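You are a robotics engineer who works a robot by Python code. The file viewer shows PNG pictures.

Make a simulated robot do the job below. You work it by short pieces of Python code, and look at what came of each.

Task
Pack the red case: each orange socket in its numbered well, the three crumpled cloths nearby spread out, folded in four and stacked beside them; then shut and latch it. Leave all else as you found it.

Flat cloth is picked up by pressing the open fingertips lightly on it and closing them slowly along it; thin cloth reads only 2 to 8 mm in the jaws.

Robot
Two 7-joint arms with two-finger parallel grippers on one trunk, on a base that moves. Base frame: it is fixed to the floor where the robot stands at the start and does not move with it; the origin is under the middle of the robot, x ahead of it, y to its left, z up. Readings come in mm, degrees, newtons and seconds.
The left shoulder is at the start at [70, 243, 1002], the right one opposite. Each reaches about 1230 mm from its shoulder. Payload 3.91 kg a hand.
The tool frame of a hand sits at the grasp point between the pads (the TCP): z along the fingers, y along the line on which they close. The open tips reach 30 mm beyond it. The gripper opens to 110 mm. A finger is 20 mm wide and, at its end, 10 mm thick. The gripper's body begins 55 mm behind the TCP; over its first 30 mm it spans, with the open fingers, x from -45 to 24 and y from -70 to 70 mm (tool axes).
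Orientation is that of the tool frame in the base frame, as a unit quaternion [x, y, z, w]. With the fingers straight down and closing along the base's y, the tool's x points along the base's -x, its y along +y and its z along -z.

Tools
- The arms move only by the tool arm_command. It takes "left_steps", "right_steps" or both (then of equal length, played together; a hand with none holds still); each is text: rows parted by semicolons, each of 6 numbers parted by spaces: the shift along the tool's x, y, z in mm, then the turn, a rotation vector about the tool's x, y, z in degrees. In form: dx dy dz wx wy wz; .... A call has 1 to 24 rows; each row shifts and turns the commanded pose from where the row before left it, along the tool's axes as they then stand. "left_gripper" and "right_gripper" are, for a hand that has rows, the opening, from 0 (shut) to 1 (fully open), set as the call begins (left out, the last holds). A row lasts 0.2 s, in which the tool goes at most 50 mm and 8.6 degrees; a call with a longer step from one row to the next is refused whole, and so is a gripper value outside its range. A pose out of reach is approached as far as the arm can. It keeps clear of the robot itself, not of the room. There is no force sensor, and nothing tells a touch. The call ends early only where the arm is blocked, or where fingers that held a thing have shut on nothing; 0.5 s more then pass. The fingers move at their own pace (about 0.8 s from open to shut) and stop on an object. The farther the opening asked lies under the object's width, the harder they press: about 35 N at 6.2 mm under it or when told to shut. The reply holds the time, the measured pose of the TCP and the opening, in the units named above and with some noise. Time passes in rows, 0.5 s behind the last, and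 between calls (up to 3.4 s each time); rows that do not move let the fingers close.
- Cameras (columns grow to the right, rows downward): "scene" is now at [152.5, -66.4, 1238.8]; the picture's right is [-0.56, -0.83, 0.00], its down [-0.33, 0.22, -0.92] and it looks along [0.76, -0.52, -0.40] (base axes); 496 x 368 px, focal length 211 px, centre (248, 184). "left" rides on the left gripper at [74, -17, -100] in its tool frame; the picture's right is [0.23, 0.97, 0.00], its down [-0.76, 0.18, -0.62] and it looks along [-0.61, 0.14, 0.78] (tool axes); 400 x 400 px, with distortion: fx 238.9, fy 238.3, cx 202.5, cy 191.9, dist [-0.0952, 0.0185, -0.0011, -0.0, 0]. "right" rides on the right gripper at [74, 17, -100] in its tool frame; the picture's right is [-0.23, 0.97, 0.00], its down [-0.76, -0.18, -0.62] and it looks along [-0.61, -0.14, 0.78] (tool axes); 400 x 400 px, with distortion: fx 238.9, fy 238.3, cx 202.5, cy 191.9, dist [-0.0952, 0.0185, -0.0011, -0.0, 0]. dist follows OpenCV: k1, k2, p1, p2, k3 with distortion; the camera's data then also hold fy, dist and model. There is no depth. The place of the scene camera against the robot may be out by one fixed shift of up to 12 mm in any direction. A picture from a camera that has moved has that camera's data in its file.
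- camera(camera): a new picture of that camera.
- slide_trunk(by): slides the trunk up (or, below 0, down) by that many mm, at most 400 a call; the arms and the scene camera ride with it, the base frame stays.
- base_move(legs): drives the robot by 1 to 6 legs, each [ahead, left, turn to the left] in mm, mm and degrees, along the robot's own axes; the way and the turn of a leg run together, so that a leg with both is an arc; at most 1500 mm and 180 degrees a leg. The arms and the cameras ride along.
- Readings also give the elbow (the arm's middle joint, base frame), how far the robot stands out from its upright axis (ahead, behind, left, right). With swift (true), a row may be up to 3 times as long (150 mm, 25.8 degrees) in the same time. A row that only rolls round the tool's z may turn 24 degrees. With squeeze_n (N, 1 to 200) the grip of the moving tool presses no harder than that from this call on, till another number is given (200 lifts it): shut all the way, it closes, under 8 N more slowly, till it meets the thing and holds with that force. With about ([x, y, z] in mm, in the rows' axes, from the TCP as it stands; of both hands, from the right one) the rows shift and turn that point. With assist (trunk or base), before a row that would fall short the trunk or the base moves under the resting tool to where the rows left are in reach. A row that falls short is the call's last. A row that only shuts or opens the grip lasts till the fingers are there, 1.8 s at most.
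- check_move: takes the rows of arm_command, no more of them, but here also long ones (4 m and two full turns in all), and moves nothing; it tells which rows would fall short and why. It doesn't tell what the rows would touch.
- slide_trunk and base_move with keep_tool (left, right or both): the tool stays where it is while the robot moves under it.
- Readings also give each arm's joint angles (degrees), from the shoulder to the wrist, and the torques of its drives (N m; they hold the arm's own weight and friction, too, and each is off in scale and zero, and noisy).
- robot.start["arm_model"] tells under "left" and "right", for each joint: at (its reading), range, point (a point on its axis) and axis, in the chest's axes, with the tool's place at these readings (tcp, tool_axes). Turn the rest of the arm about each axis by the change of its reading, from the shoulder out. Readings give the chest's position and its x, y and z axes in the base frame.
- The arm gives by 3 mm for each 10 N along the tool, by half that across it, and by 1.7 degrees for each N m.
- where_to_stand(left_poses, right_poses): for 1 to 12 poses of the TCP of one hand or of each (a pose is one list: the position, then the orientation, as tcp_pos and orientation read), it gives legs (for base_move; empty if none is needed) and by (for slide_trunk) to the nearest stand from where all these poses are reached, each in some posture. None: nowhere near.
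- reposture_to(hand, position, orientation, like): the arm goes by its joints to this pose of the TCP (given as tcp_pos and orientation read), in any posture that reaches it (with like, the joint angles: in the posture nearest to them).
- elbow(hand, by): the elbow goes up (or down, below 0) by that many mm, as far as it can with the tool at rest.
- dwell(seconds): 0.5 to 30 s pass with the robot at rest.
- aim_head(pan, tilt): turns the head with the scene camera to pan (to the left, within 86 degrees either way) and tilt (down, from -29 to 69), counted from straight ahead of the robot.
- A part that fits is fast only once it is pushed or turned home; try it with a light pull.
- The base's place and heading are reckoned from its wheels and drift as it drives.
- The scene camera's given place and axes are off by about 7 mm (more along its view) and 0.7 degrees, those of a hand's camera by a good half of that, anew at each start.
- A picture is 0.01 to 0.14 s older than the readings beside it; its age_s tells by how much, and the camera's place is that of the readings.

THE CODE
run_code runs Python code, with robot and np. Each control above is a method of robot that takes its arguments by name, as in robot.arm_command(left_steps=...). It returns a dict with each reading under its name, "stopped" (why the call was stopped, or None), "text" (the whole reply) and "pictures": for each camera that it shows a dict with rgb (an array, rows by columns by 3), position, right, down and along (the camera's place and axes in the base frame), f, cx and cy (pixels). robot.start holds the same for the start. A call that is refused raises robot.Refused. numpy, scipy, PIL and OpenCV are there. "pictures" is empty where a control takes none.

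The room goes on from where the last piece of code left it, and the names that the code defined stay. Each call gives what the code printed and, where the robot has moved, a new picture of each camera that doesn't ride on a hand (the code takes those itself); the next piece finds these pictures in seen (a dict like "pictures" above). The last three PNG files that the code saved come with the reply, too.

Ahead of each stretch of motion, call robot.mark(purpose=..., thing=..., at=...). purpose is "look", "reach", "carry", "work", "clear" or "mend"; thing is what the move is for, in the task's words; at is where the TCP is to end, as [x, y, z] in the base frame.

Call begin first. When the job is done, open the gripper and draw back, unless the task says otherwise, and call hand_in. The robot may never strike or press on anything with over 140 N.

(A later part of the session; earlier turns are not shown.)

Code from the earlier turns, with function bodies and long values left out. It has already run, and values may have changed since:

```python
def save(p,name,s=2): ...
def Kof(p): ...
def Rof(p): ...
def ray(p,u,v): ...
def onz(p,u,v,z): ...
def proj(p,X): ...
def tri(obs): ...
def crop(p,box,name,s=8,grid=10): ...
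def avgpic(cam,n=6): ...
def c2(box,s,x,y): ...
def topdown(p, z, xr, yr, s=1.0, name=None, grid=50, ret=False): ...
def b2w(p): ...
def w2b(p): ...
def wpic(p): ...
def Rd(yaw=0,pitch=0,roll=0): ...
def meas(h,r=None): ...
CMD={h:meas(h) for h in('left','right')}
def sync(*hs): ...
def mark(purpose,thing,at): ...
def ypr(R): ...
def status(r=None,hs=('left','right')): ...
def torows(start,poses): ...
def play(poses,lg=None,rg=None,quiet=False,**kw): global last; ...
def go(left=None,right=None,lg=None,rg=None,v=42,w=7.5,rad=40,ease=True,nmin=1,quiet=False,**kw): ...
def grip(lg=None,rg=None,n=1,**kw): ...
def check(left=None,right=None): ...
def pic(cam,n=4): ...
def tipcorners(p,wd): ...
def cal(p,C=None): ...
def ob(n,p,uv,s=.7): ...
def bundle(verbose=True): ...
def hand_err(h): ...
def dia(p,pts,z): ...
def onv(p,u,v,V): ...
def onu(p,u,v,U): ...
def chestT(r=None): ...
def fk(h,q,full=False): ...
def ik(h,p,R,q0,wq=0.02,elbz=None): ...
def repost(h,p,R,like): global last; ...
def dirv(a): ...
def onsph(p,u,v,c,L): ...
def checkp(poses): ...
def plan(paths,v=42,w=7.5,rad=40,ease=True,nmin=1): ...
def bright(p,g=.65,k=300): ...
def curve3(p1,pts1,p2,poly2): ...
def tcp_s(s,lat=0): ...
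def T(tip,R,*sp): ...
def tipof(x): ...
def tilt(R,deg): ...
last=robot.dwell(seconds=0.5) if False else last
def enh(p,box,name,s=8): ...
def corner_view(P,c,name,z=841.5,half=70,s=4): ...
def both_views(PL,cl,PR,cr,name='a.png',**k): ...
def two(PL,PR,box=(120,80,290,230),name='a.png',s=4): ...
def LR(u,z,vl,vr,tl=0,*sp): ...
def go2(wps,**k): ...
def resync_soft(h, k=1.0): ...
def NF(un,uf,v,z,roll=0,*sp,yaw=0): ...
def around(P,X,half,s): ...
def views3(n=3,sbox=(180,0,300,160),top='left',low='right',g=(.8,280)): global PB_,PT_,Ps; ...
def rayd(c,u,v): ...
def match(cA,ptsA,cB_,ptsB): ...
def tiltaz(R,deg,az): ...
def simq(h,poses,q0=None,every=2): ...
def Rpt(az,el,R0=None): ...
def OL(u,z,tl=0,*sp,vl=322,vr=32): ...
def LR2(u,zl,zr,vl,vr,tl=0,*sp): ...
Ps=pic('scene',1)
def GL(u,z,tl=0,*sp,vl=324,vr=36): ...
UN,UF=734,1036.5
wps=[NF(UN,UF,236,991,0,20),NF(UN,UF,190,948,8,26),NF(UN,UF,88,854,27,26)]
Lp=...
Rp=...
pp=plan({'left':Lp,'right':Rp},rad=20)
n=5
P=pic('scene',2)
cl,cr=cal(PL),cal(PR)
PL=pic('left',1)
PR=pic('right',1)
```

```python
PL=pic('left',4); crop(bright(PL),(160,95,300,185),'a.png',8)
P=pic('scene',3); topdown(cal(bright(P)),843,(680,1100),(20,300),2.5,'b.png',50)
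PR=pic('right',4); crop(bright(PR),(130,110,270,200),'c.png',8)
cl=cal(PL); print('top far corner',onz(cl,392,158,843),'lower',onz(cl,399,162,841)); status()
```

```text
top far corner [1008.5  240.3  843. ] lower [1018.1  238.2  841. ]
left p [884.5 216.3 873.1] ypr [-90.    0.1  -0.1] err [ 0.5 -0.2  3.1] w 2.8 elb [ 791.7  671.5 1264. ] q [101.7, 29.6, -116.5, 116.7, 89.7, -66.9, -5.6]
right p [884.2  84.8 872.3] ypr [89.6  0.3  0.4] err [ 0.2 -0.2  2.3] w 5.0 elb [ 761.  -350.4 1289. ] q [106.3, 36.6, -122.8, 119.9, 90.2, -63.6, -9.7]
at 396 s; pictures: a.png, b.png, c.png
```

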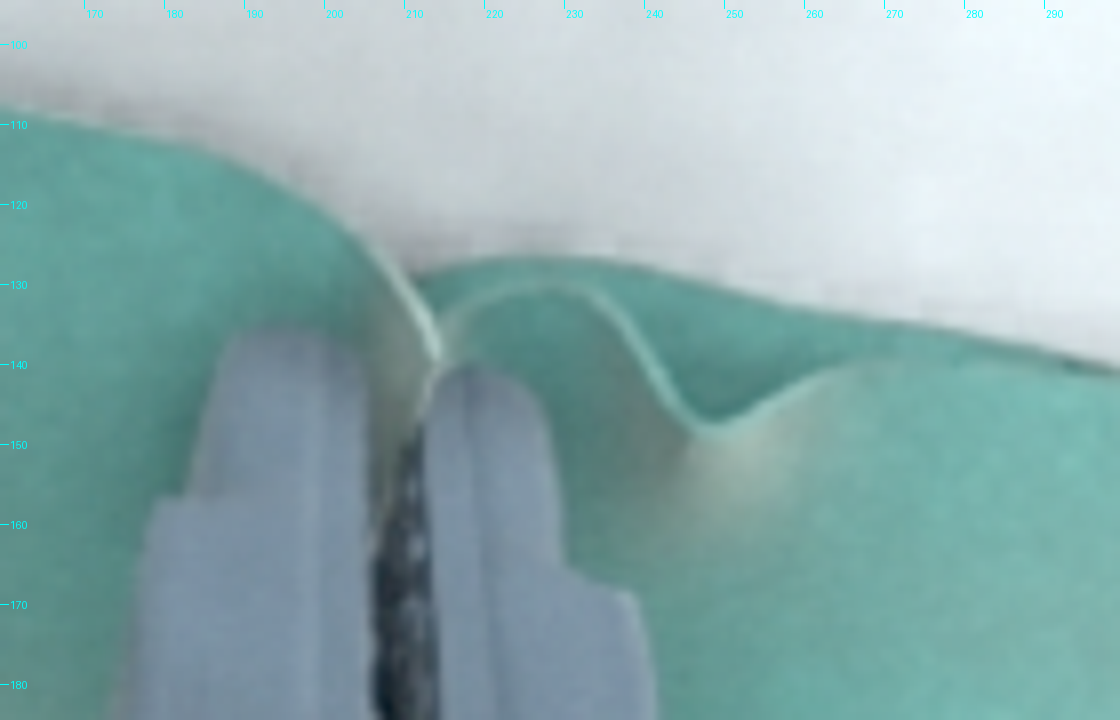

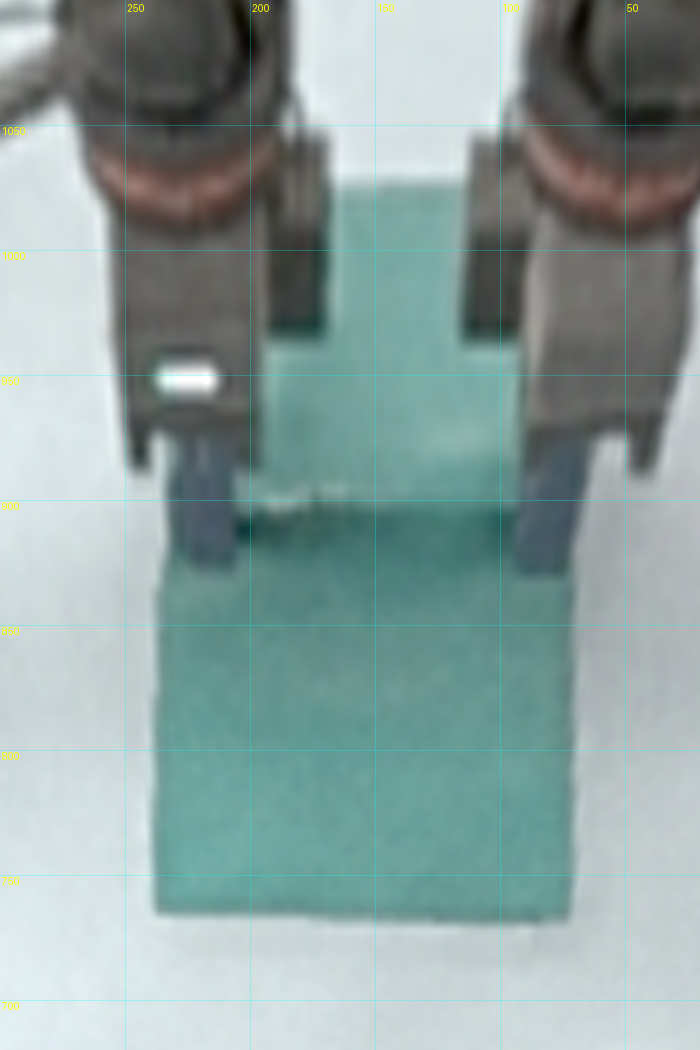

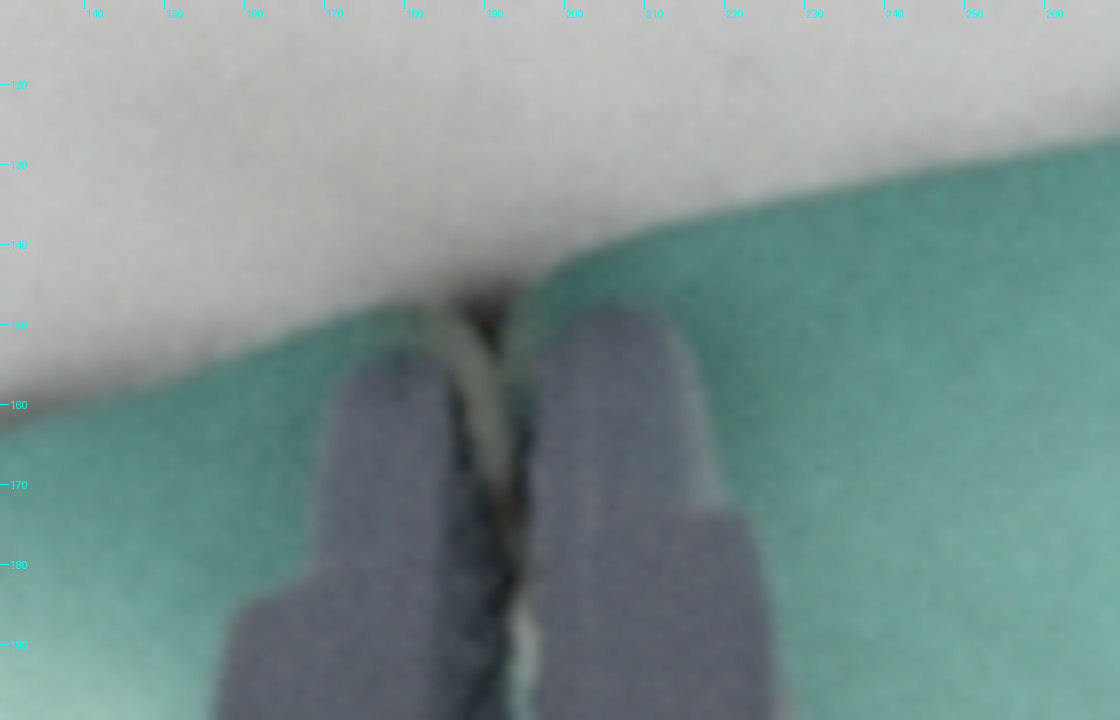

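```python
mark('carry','folded green cloth',[900,19,1112])
go2([LR(884,895,216,85)],v=20)
PL=pic('left',2); crop(bright(PL),(100,40,340,200),'a.png',5)
```

```text
rows 4 t 397.8
left p [883.8 215.9 925.1] ypr [-90.   -0.   -0.2] err [-0.2 -0.1  0.1] w 2.5 elb [ 782.4  677.7 1295. ] q [105.3, 30.4, -114.5, 117.9, 93.9, -69.3, -6.5]
right p [882.7  84.9 926.1] ypr [89.6  0.3  0.4] err [-1.3 -0.1  1.1] w 5.0 elb [ 746.7 -359.7 1317. ] q [109.8, 37.9, -120.4, 121.3, 94.4, -66.7, -10.8]
at 398 s; pictures: scene, a.png
```

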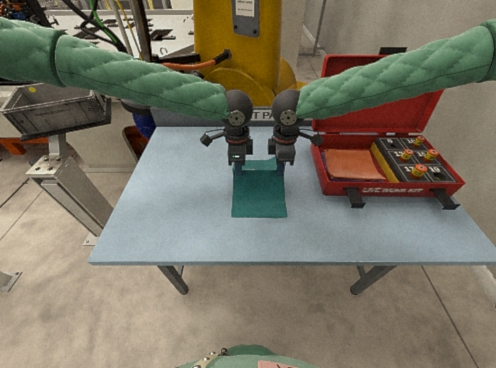

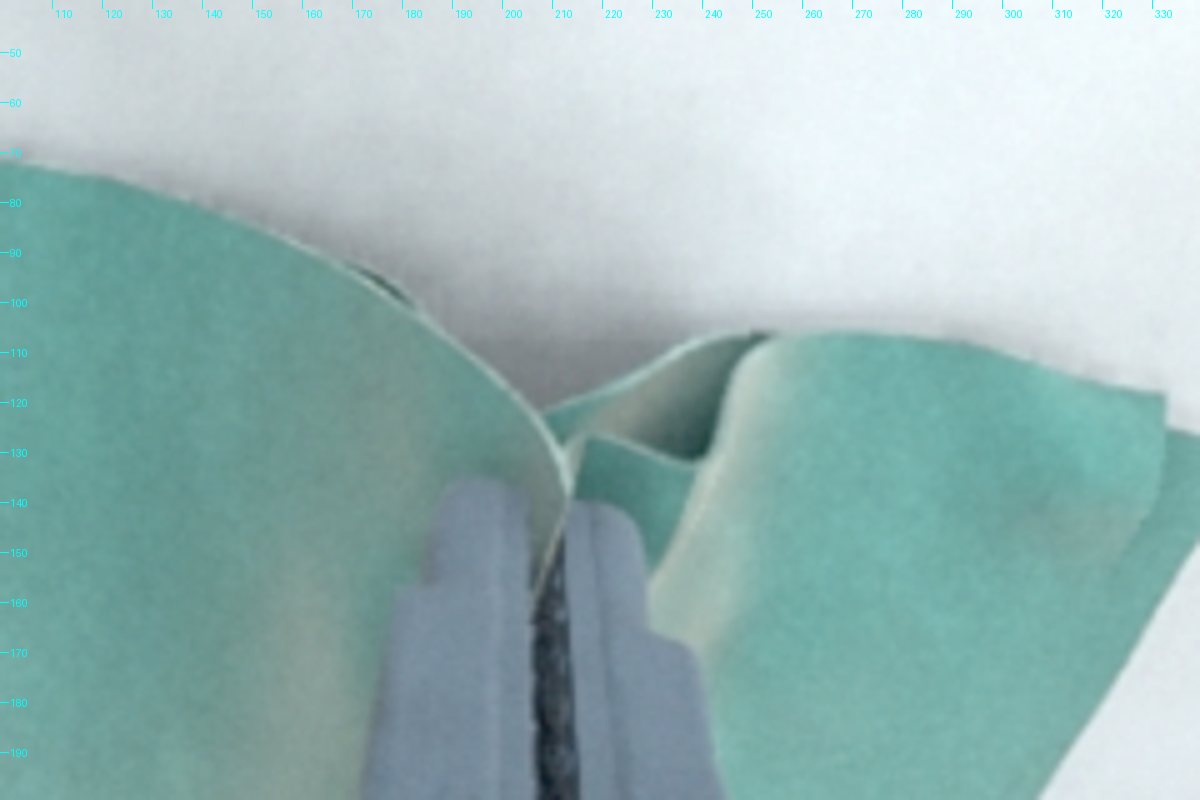

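```python
mark('mend','folded green cloth',CMD['left'][0])
grip(lg=44,squeeze_n=200)
PL=pic('left',3); crop(bright(PL),(100,40,360,220),'a.png',5)
P=pic('scene',3); crop(bright(P),(215,140,305,230),'b.png',9)
```

```text
rows 1 t 398.6
left p [884.1 215.9 924.6] ypr [-90.   -0.   -0.3] err [ 0.1 -0.1 -0.4] w 44.3 elb [ 782.3  676.7 1295. ] q [105.2, 30.4, -114.5, 117.8, 94.0, -69.3, -6.6]
at 399 s; pictures: scene, a.png, b.png
```

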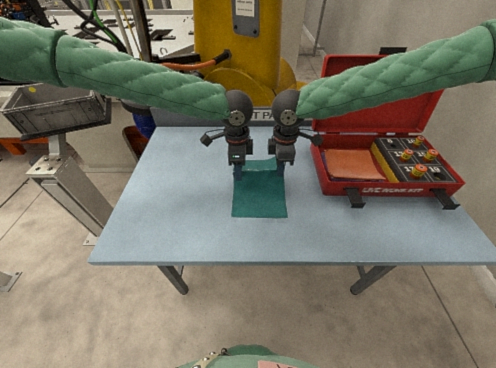

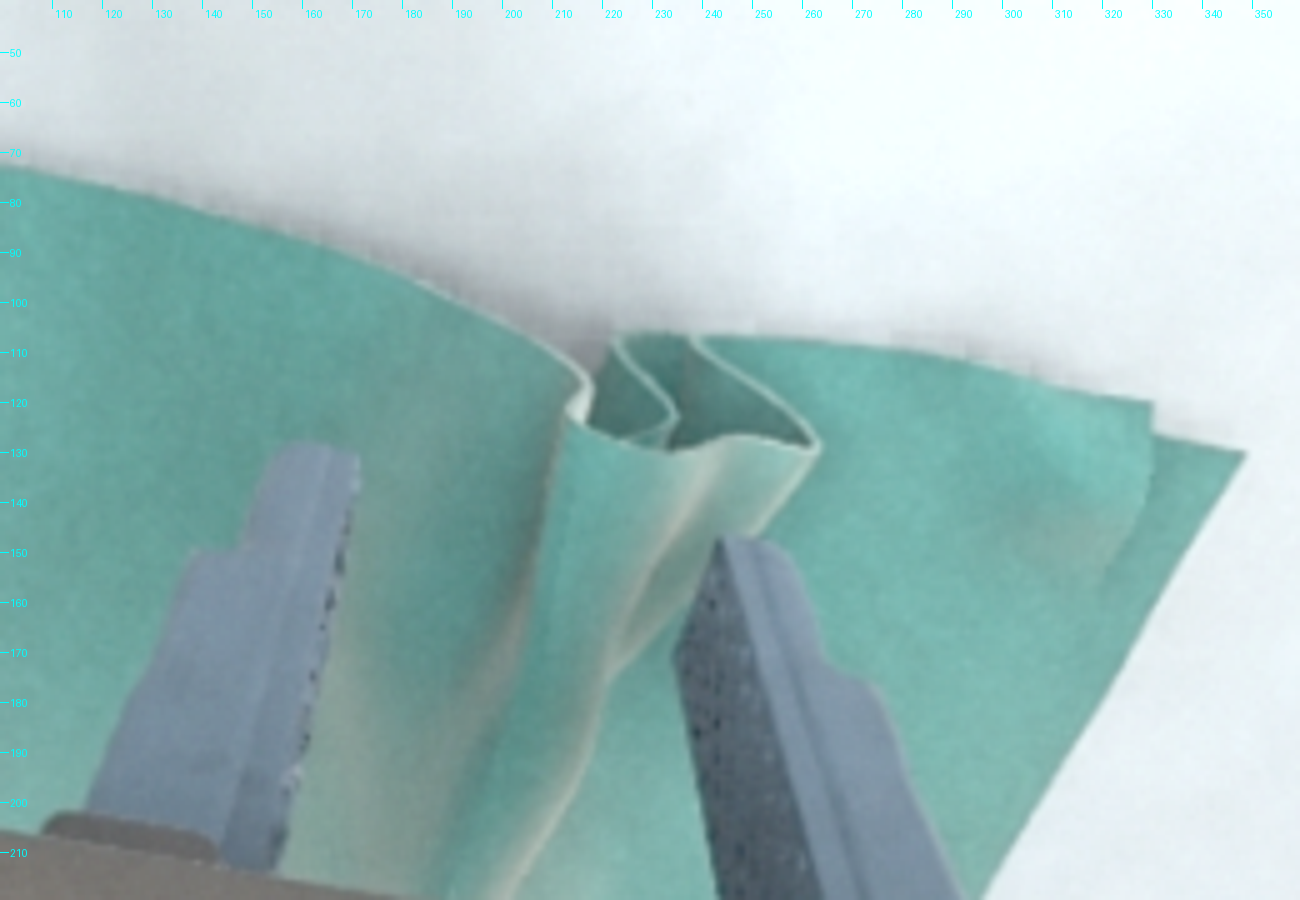

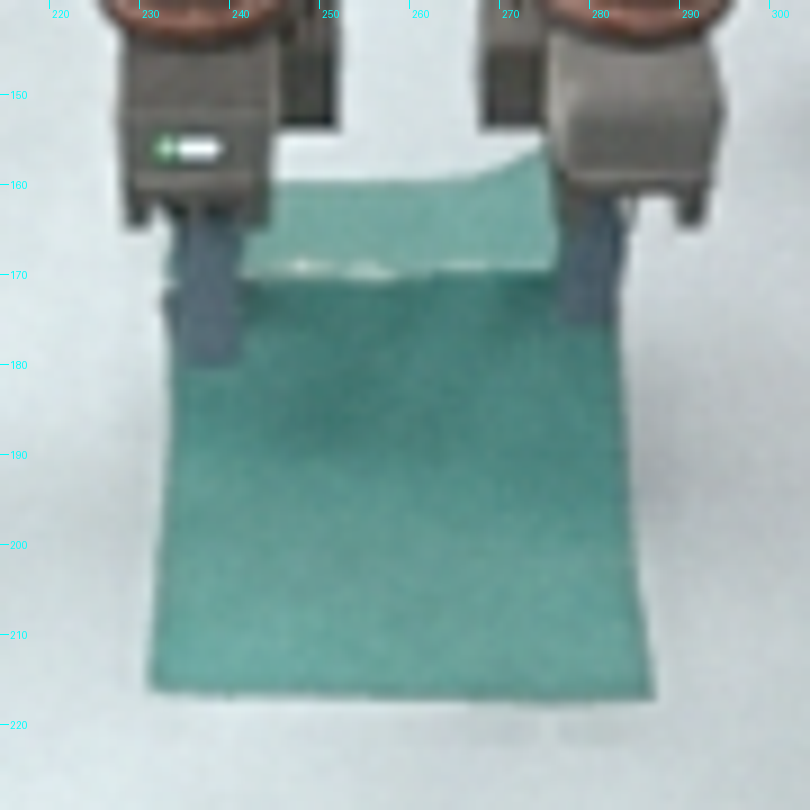

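```python
cl=cal(PL); c=cal(P)
print('near corner',onz(c,231,216,842),onz(c,287,217,843))
top=[(100,72.5),(140,82),(170,91),(195,102),(210,110),(217.5,116),(216,120),(213,122),(218,126),(226,128.5),(234,130),(240,128),(247,127),(255,128),(263,129),(258,121),(248,114),(239,108),(238,106.5),(260,107),(290,110),(330,120)]
low=[(217,116),(222,126),(230,126),(235,123),(230,116),(223,109),(224,106),(260,107),(290,110),(349,130)]
for nm,L in (('top',top),('low',low)):
    Q=np.array([onv(cl,a,b,237) for a,b in L]); s=np.r_[0,np.cumsum(np.linalg.norm(np.diff(Q,axis=0),axis=1))]
    print(nm); print(np.round(np.c_[Q[:,0],Q[:,2],s]).astype(int).tolist())
print(onz(cl,100,72.5,842),onz(cl,260,107,842),onz(cl,330,120,843),onz(cl,349,130,841))
```

```text
near corner [754.7 234.9 842. ] [750.3  68.6 843. ]
top
[[806, 855, 0], [834, 858, 28], [855, 863, 50], [873, 874, 70], [883, 882, 83], [887, 890, 92], [886, 896, 99], [884, 900, 103], [887, 904, 108], [891, 905, 113], [896, 905, 117], [900, 900, 123], [904, 896, 130], [910, 895, 135], [915, 893, 141], [914, 881, 153], [909, 873, 163], [903, 865, 172], [903, 862, 175], [922, 850, 197], [951, 836, 229], [990, 833, 269]]
low
[[887, 890, 0], [889, 903, 14], [894, 901, 19], [897, 894, 26], [895, 885, 36], [891, 875, 47], [892, 868, 53], [922, 850, 88], [951, 836, 120], [1002, 847, 172]]
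[801.6 233.2 842. ] [924.2 234.8 842. ] [983.8 239.6 843. ] [1006.2  235.4  841. ]
at 399 s; pictures: none, as the robot has not moved
```

```python
PL=pic('left',4); crop(bright(PL),(150,110,290,230),'a.png',8); cl=cal(PL)
print('ridge far boundary'); 
for q in [(240,155),(221,176),(218,186),(213,197),(206,210),(200,220)]:
    best=None
    for x in np.arange(232,277,.25):
        p,e=tri([(cl,*q),(c,x,169.0)])
        if best is None or e[0]<best[1]: best=(p,e[0],x)
    print(q,np.round(best[0],1),best[1],best[2])
print([np.round(onu(c,x,169,886)) for x in (245,255,265,275)])
```

```text
ridge far boundary
(240, 155) [908.9 213.9 887.8] 0.1 239.0
(221, 176) [899.1 200.5 897. ] 0.1 243.0
(218, 186) [899.2 192.2 897.1] 0.1 245.5
(213, 197) [898.2 182.5 898. ] 0.1 248.5
(206, 210) [895.8 171.2 900.2] 0.1 252.0
(200, 220) [893.4 162.4 902.6] 0.1 254.75
[array([886., 194., 910.]), array([886., 162., 910.]), array([886., 130., 910.]), array([886.,  99., 909.])]
at 399 s; pictures: a.png
```

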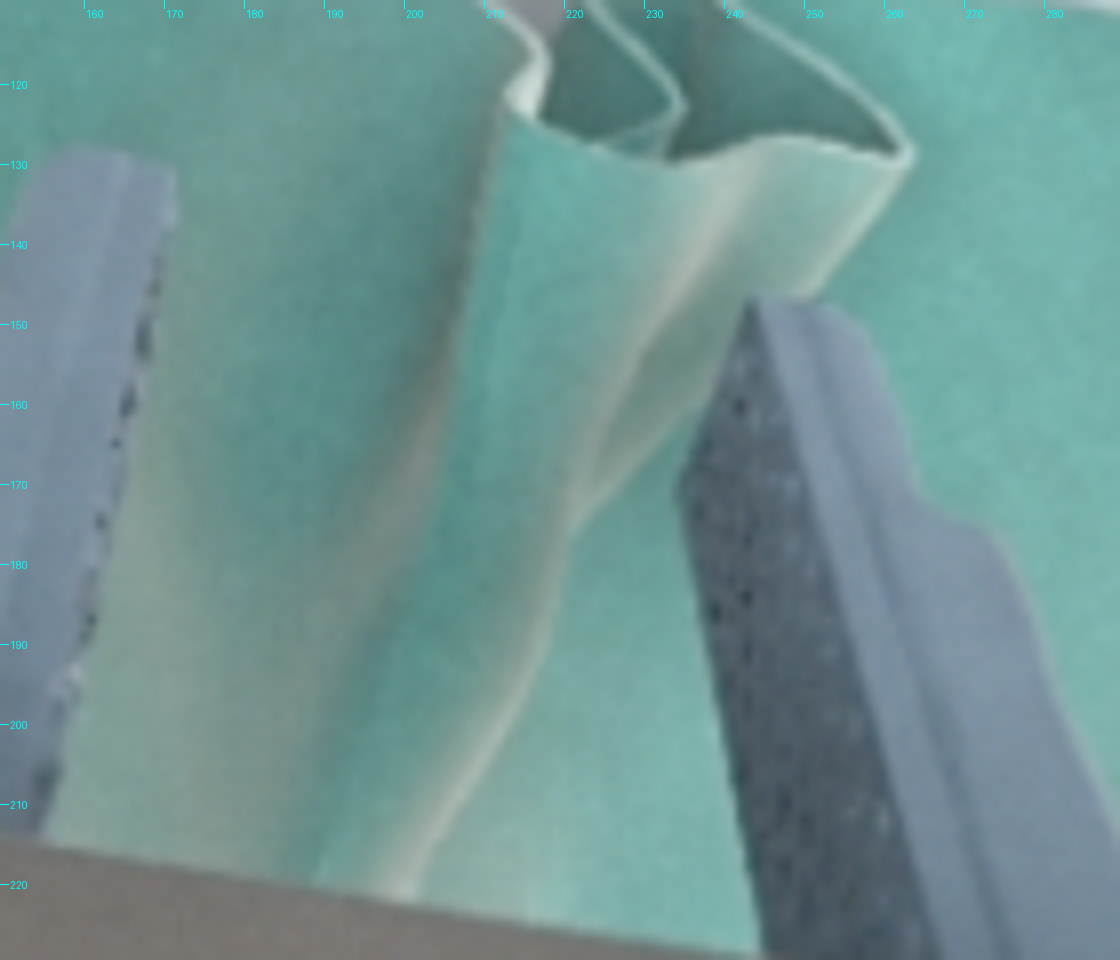

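```python
Rm=Rd(-90,9)
Lp=[T((891.5,196,896),Rm),T((891.5,196,872),Rm,9)]
pp=plan({'left':Lp},v=12,rad=4); checkp(pp)
mark('mend','folded green cloth',Lp[-1][0])
play(pp,lg=33)
PL=pic('left',2); crop(bright(PL),(130,60,330,230),'a.png',5)
```

```text
every row is in reach
rows 5 t 400.2
left p [892.1 200.6 901.6] ypr [-90.    8.7  -0.4] err [ 0.6 -0.1 -0. ] w 33.2 elb [ 781.2  692.  1262. ] q [101.3, 32.2, -113.1, 116.9, 92.3, -61.8, -8.4]
at 400 s; pictures: scene, a.png
```

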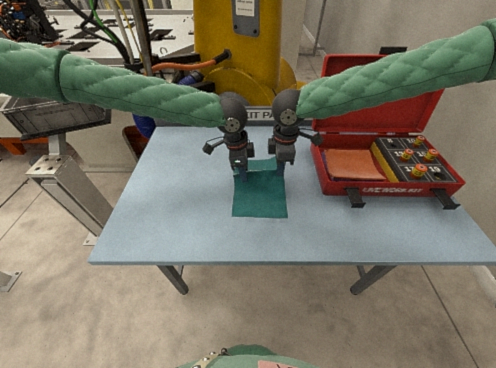

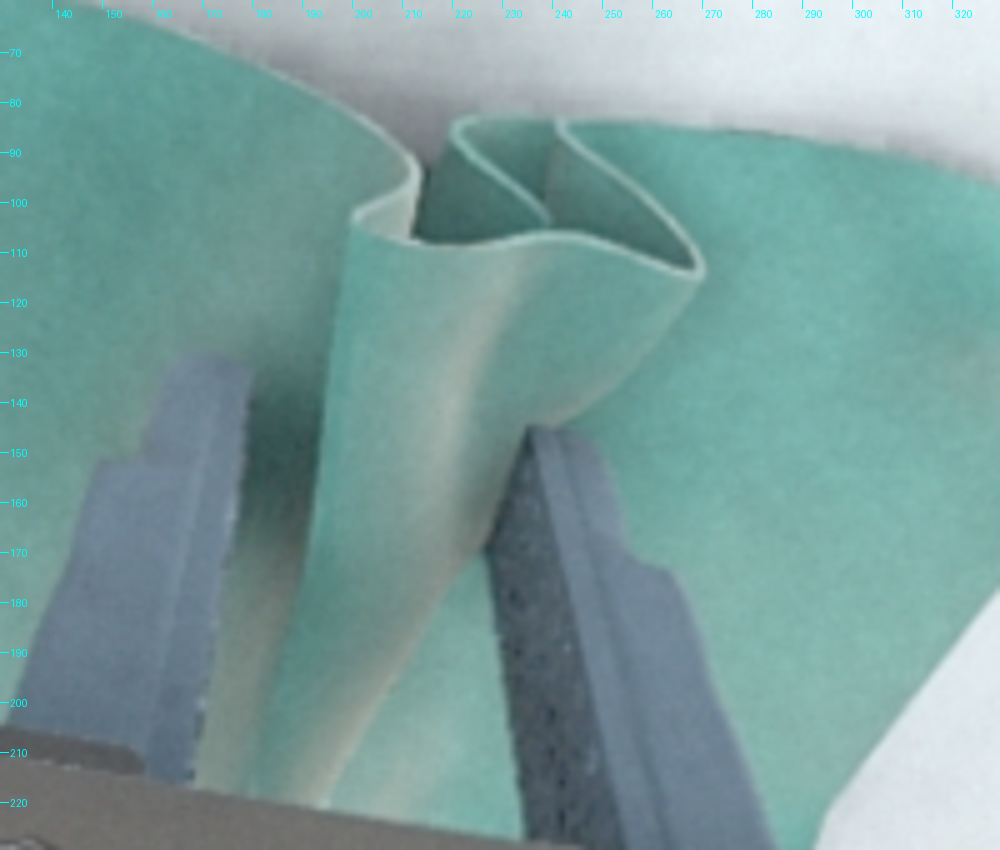

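```python
PLold=cl
P=pic('scene',4); crop(bright(P),(222,150,292,200),'b.png',14); c=cal(P)
PL=pic('left',3); cl=cal(PL); crop(bright(PL),(150,70,300,230),'a.png',6)
print('lobe2',tri([(PLold,263,129),(cl,270,114)]),'lobe1',tri([(PLold,212,122),(cl,200,103)]))
for q in [(255,135),(243,145),(227,170),(210,195),(195,220)]:
    print(q,[np.round(onz(cl,*q,z)[:2]) for z in (865,875,885,895)])
for p in [(891,196,872),(891,196,885),(891,196,899),(891,230,885),(891,170,899)]: print(p,np.round(proj(c,np.array(p,float)),1),np.round(proj(cl,np.array(p,float)),1))
```

```text
lobe2 (array([921.8, 229.1, 872.2]), [0.7, 0.7]) lobe1 (array([882.7, 235.1, 893.3]), [1.8, 1.8])
(255, 135) [array([921., 210.]), array([917., 216.]), array([914., 222.]), array([910., 228.])]
(243, 145) [array([916., 201.]), array([913., 207.]), array([910., 214.]), array([906., 221.])]
(227, 170) [array([913., 177.]), array([910., 186.]), array([907., 194.]), array([904., 203.])]
(210, 195) [array([907., 148.]), array([905., 159.]), array([902., 170.]), array([900., 180.])]
(195, 220) [array([903., 111.]), array([901., 125.]), array([898., 139.]), array([896., 152.])]
(891, 196, 872) [[244.5 176. ]] [[203.1 149.1]]
(891, 196, 885) [[244.4 173.2]] [[202.2 162.6]]
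(891, 196, 899) [[244.3 170.1]] [[201.1 179.3]]
(891, 230, 885) [[234.  173.2]] [[217.6 111.3]]
(891, 170, 899) [[252.4 170.1]] [[192. 208.]]
at 400 s; pictures: b.png, a.png
```

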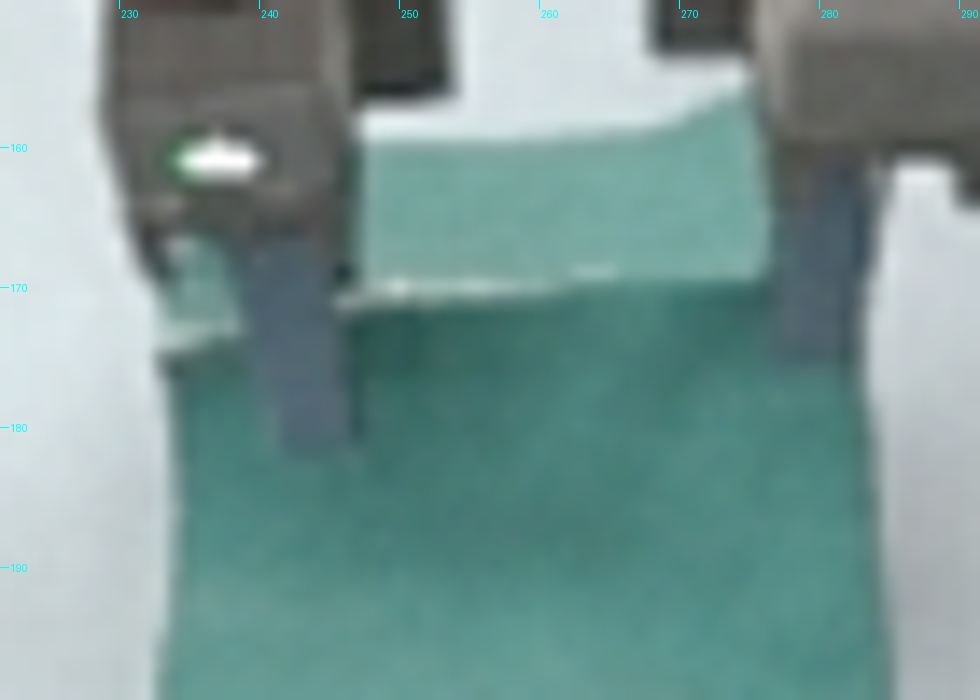

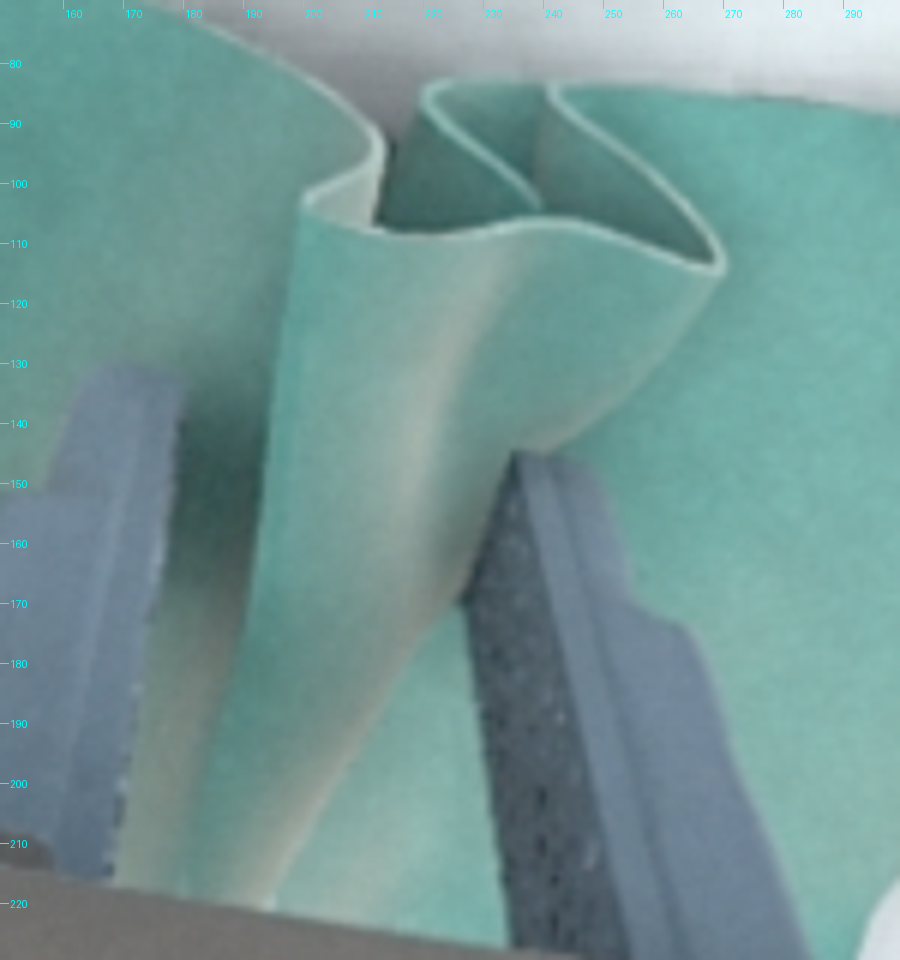

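```python
grip(lg=0,squeeze_n=25)
PL=pic('left',2); crop(bright(PL),(130,60,330,230),'a.png',5)
```

```text
rows 1 t 402.0
left p [891.7 200.6 901.5] ypr [-90.1   9.   -0.3] err [ 0.2 -0.1 -0.1] w 4.0 elb [ 781.2  692.  1261. ] q [101.2, 32.3, -113.0, 117.0, 92.1, -61.8, -8.4]
at 402 s; pictures: scene, a.png
```

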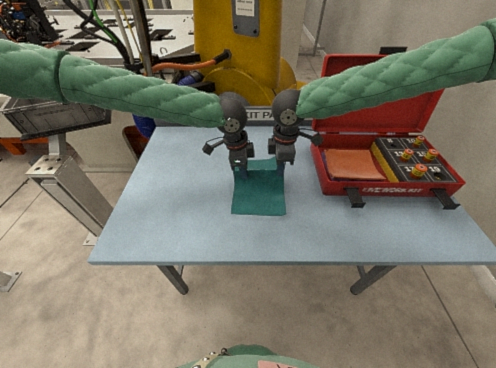

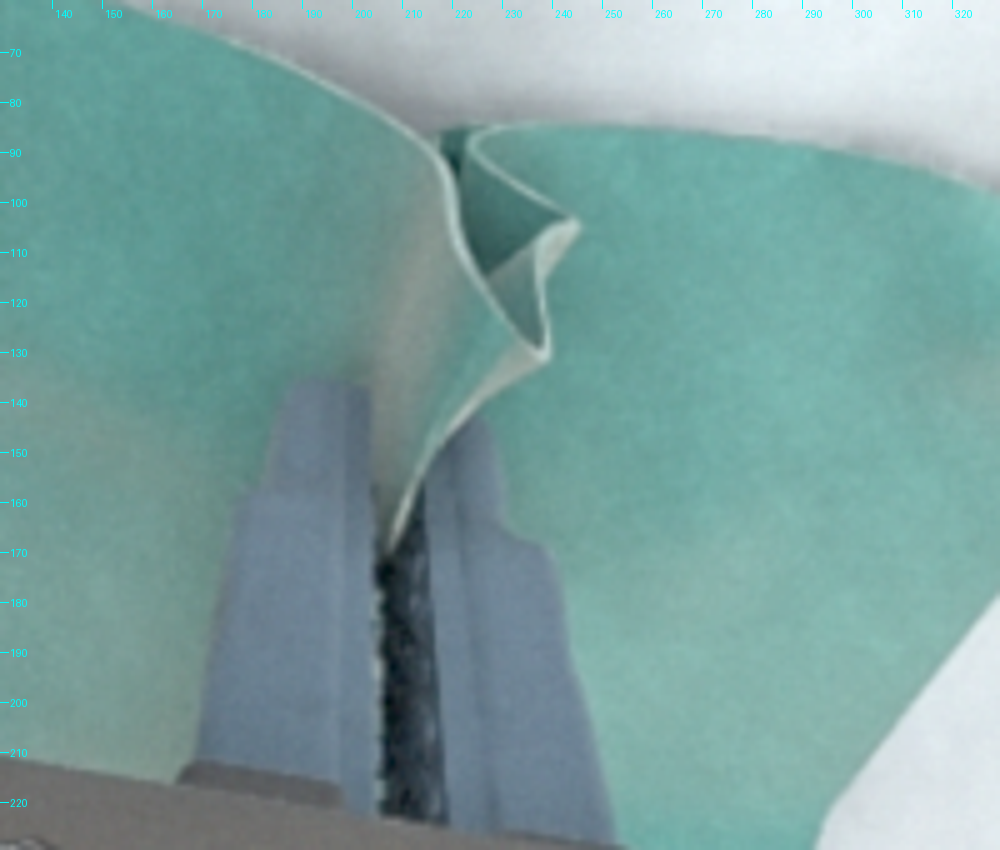

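```python
def GG(u,zr,vr,tl=0,*sp,dz=-8,d=112,pl=5): return (T((u,vr+d,zr+dz),tilt(Rd(-90,pl),tl),*sp),T((u,vr,zr),tilt(Rd(90),tl),*sp))
wps=[GG(886,965,83,0,dz=-10,pl=6),GG(900,1092,19,5)]
pp=plan({'left':[w[0] for w in wps],'right':[w[1] for w in wps]},v=30,ease='soft'); checkp(pp)
mark('carry','folded green cloth',wps[-1][1][0])
play(pp)
P=pic('scene',2); crop(bright(P),(220,80,400,200),'a.png',5)
PL=pic('left',1);PR=pic('right',1); two(PL,PR,(100,0,300,230),'b.png',4)
```

```text
every row is in reach
rows 12 t 405.5
left p [ 897.8  133.6 1114. ] ypr [-90.5   4.9   4.8] err [ 0.4 -0.   0.2] w 4.0 elb [ 772.5  637.6 1384. ] q [114.5, 26.0, -103.0, 113.5, 104.9, -74.4, -6.6]
right p [ 896.7   18.8 1123. ] ypr [89.9  0.  -4.7] err [-0.7 -0.2  1.1] w 5.0 elb [ 655. -426. 1391.] q [124.1, 47.1, -114.1, 121.7, 105.5, -78.3, -20.5]
at 406 s; pictures: scene, a.png, b.png
```

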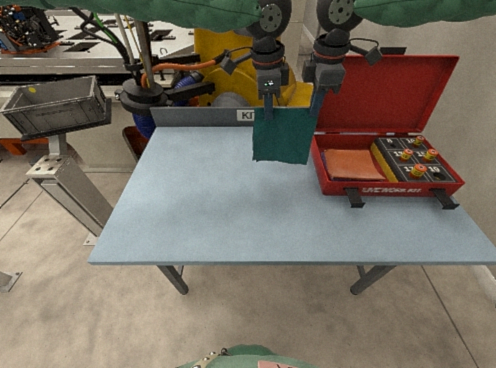

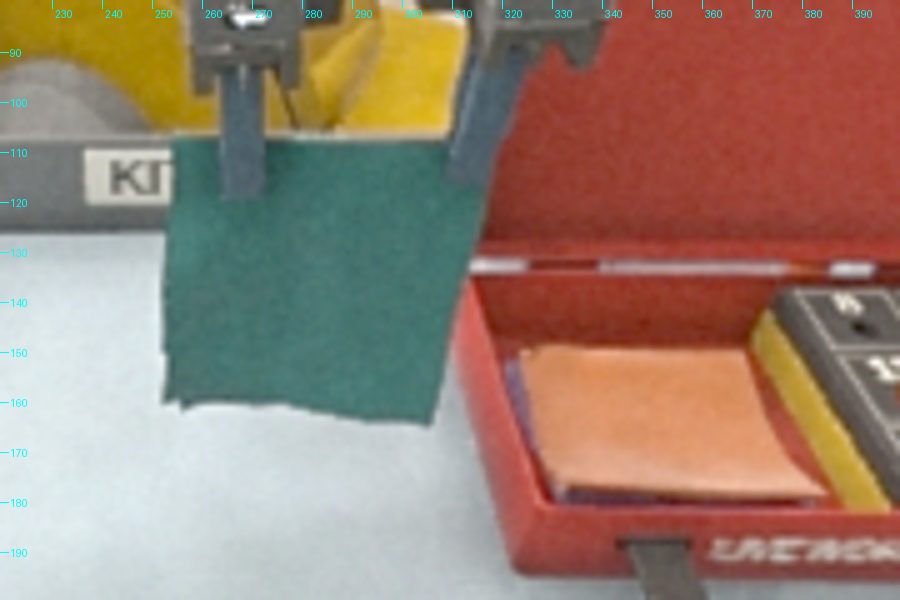

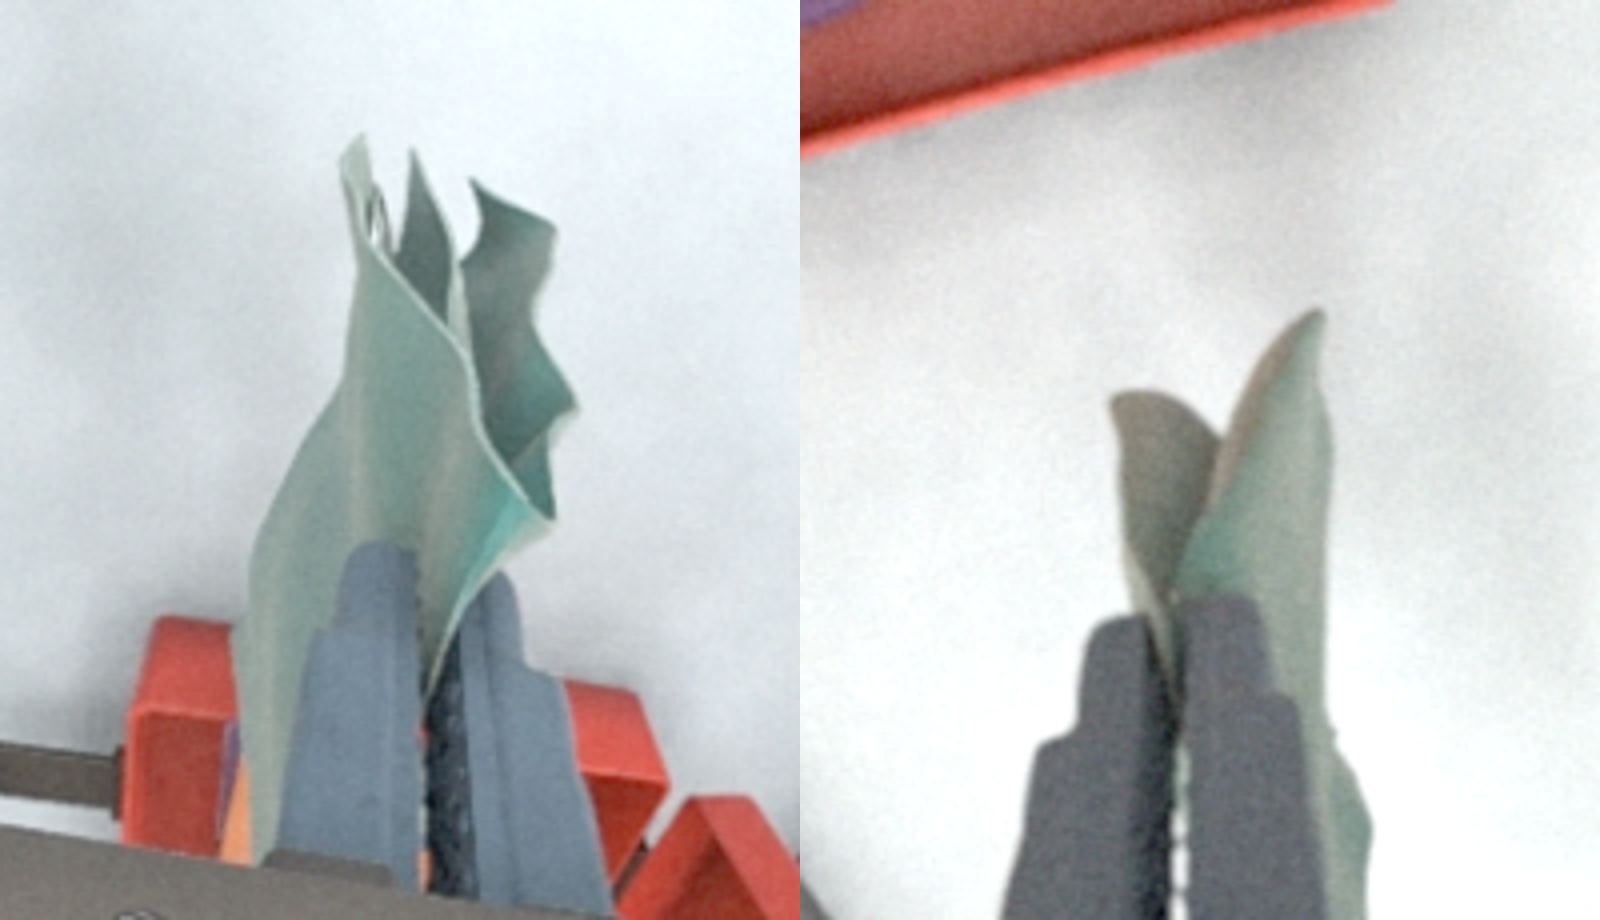

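```python
wps=[GG(985,1095,-240,15),GG(1056,1038,-249,20)]
pp=plan({'left':[w[0] for w in wps],'right':[w[1] for w in wps]},v=30,ease='soft'); checkp(pp)
mark('carry','folded green cloth',wps[-1][1][0])
play(pp)
P=pic('scene',2); crop(bright(P),(300,80,420,200),'a.png',8)
PL=pic('left',2);PR=pic('right',2); crop(bright(PL),(0,0,280,220),'b.png',4); crop(bright(PR),(150,20,400,220),'c.png',4)
```

```text
every row is in reach
rows 16 t 410.3
left p [1045.9 -134.4 1057.2] ypr [-91.7   4.9  19.9] err [ 0.1  0.  -0.9] w 4.0 elb [ 824.7  357.2 1348. ] q [109.1, -4.3, -107.3, 78.8, 93.0, -67.3, -7.7]
right p [1045.6 -249.3 1068.4] ypr [ 89.9   0.  -19.8] err [-0.1 -0.3  2.2] w 4.7 elb [ 558.9 -527.  1299. ] q [120.1, 64.3, -119.8, 106.7, 87.7, -69.0, -47.8]
at 411 s; pictures: scene, a.png, b.png, c.png
```

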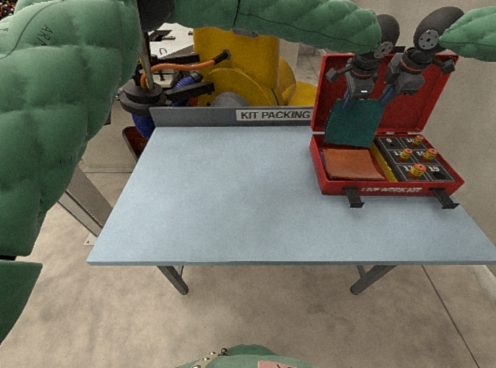

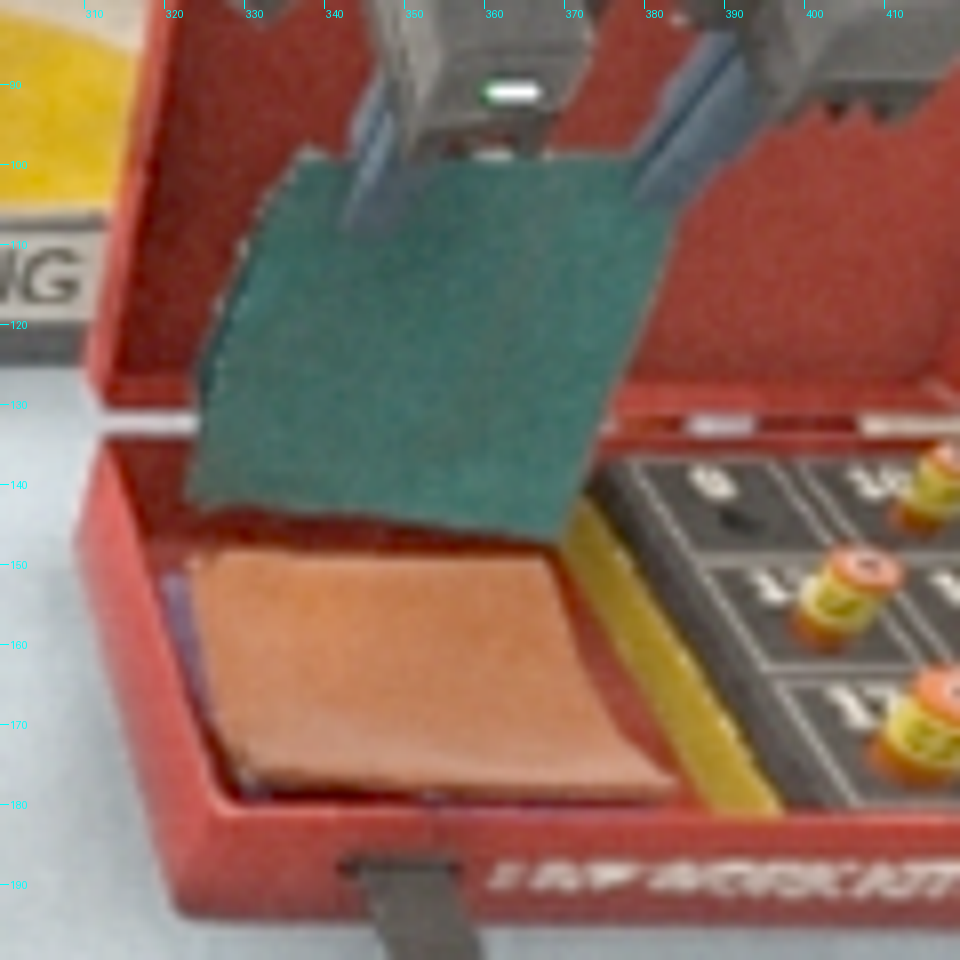

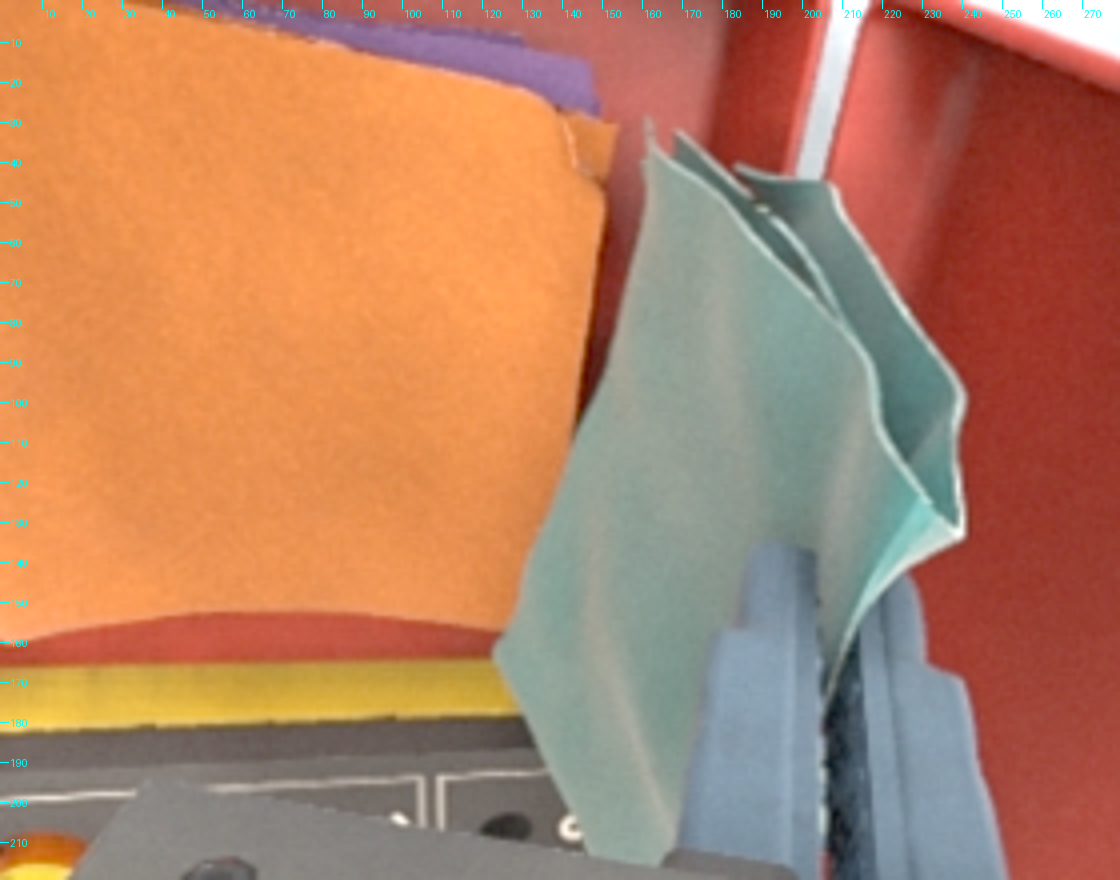

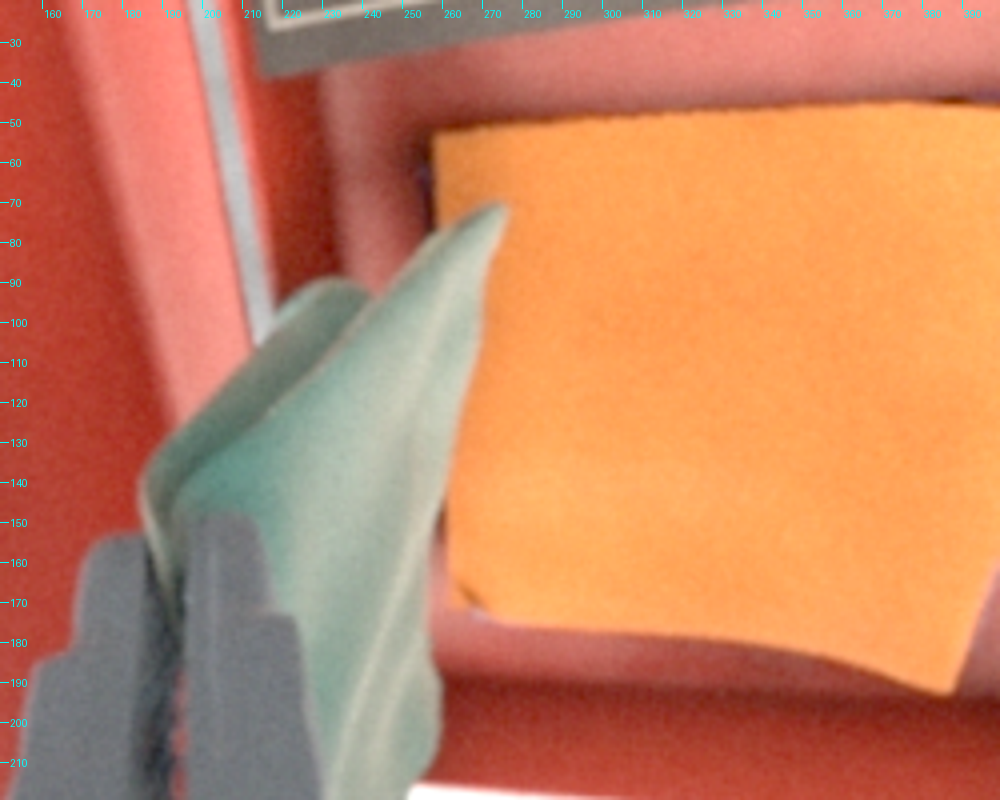

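```python
c,cl,cr=cal(P),cal(PL),cal(PR)
print('green L',tri([(c,322.5,141.5),(cl,161,33)]))
print('green R',tri([(c,369,147),(cr,275,70),(cl,123,162)]))
print('orange far L',tri([(c,323,150),(cl,153.5,30.5)]),'far R',tri([(c,368,149.5),(cr,257.5,53)]))
print('orange near L',tri([(c,329,175),(cr,387,192.5)]))
print('purple far L',tri([(c,320,151.5),(cl,146,14.5)]))
print('case front-left bottom',onz(c,321.5,194,840),'latch root',onu(c,342,187.5,826),onu(c,357,187.5,826))
print(P['position'], last['robot x, y, heading'], last['chest position'])
S0=robot.start['pictures']['scene'] if 'pictures' in robot.start else None
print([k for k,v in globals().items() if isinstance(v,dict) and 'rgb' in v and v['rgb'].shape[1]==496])
```

```text
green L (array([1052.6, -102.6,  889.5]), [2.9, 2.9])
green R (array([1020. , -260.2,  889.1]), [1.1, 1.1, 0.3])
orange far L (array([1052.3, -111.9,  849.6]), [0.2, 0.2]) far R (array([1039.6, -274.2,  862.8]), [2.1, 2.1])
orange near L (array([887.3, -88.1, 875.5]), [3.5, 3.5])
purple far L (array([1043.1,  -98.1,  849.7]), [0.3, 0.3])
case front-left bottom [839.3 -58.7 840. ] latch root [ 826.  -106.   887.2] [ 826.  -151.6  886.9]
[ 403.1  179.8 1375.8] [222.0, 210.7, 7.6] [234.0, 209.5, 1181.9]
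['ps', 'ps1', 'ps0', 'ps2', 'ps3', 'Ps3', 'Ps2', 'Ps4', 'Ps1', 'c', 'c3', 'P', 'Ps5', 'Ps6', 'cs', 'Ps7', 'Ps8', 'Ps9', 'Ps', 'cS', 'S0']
at 411 s; pictures: none, as the robot has not moved
```

```python
from PIL import Image
topdown(cal(bright(Ps)),840,(740,1000),(-520,-20),2,'a.png',50); topdown(cal(bright(P)),840,(740,1000),(-520,-20),2,'b.png',50)
print(Ps['position'],P['position'])
```

```text
[ 402.9  185.5 1375.5] [ 403.1  179.8 1375.8]
at 411 s; pictures: a.png, b.png
```

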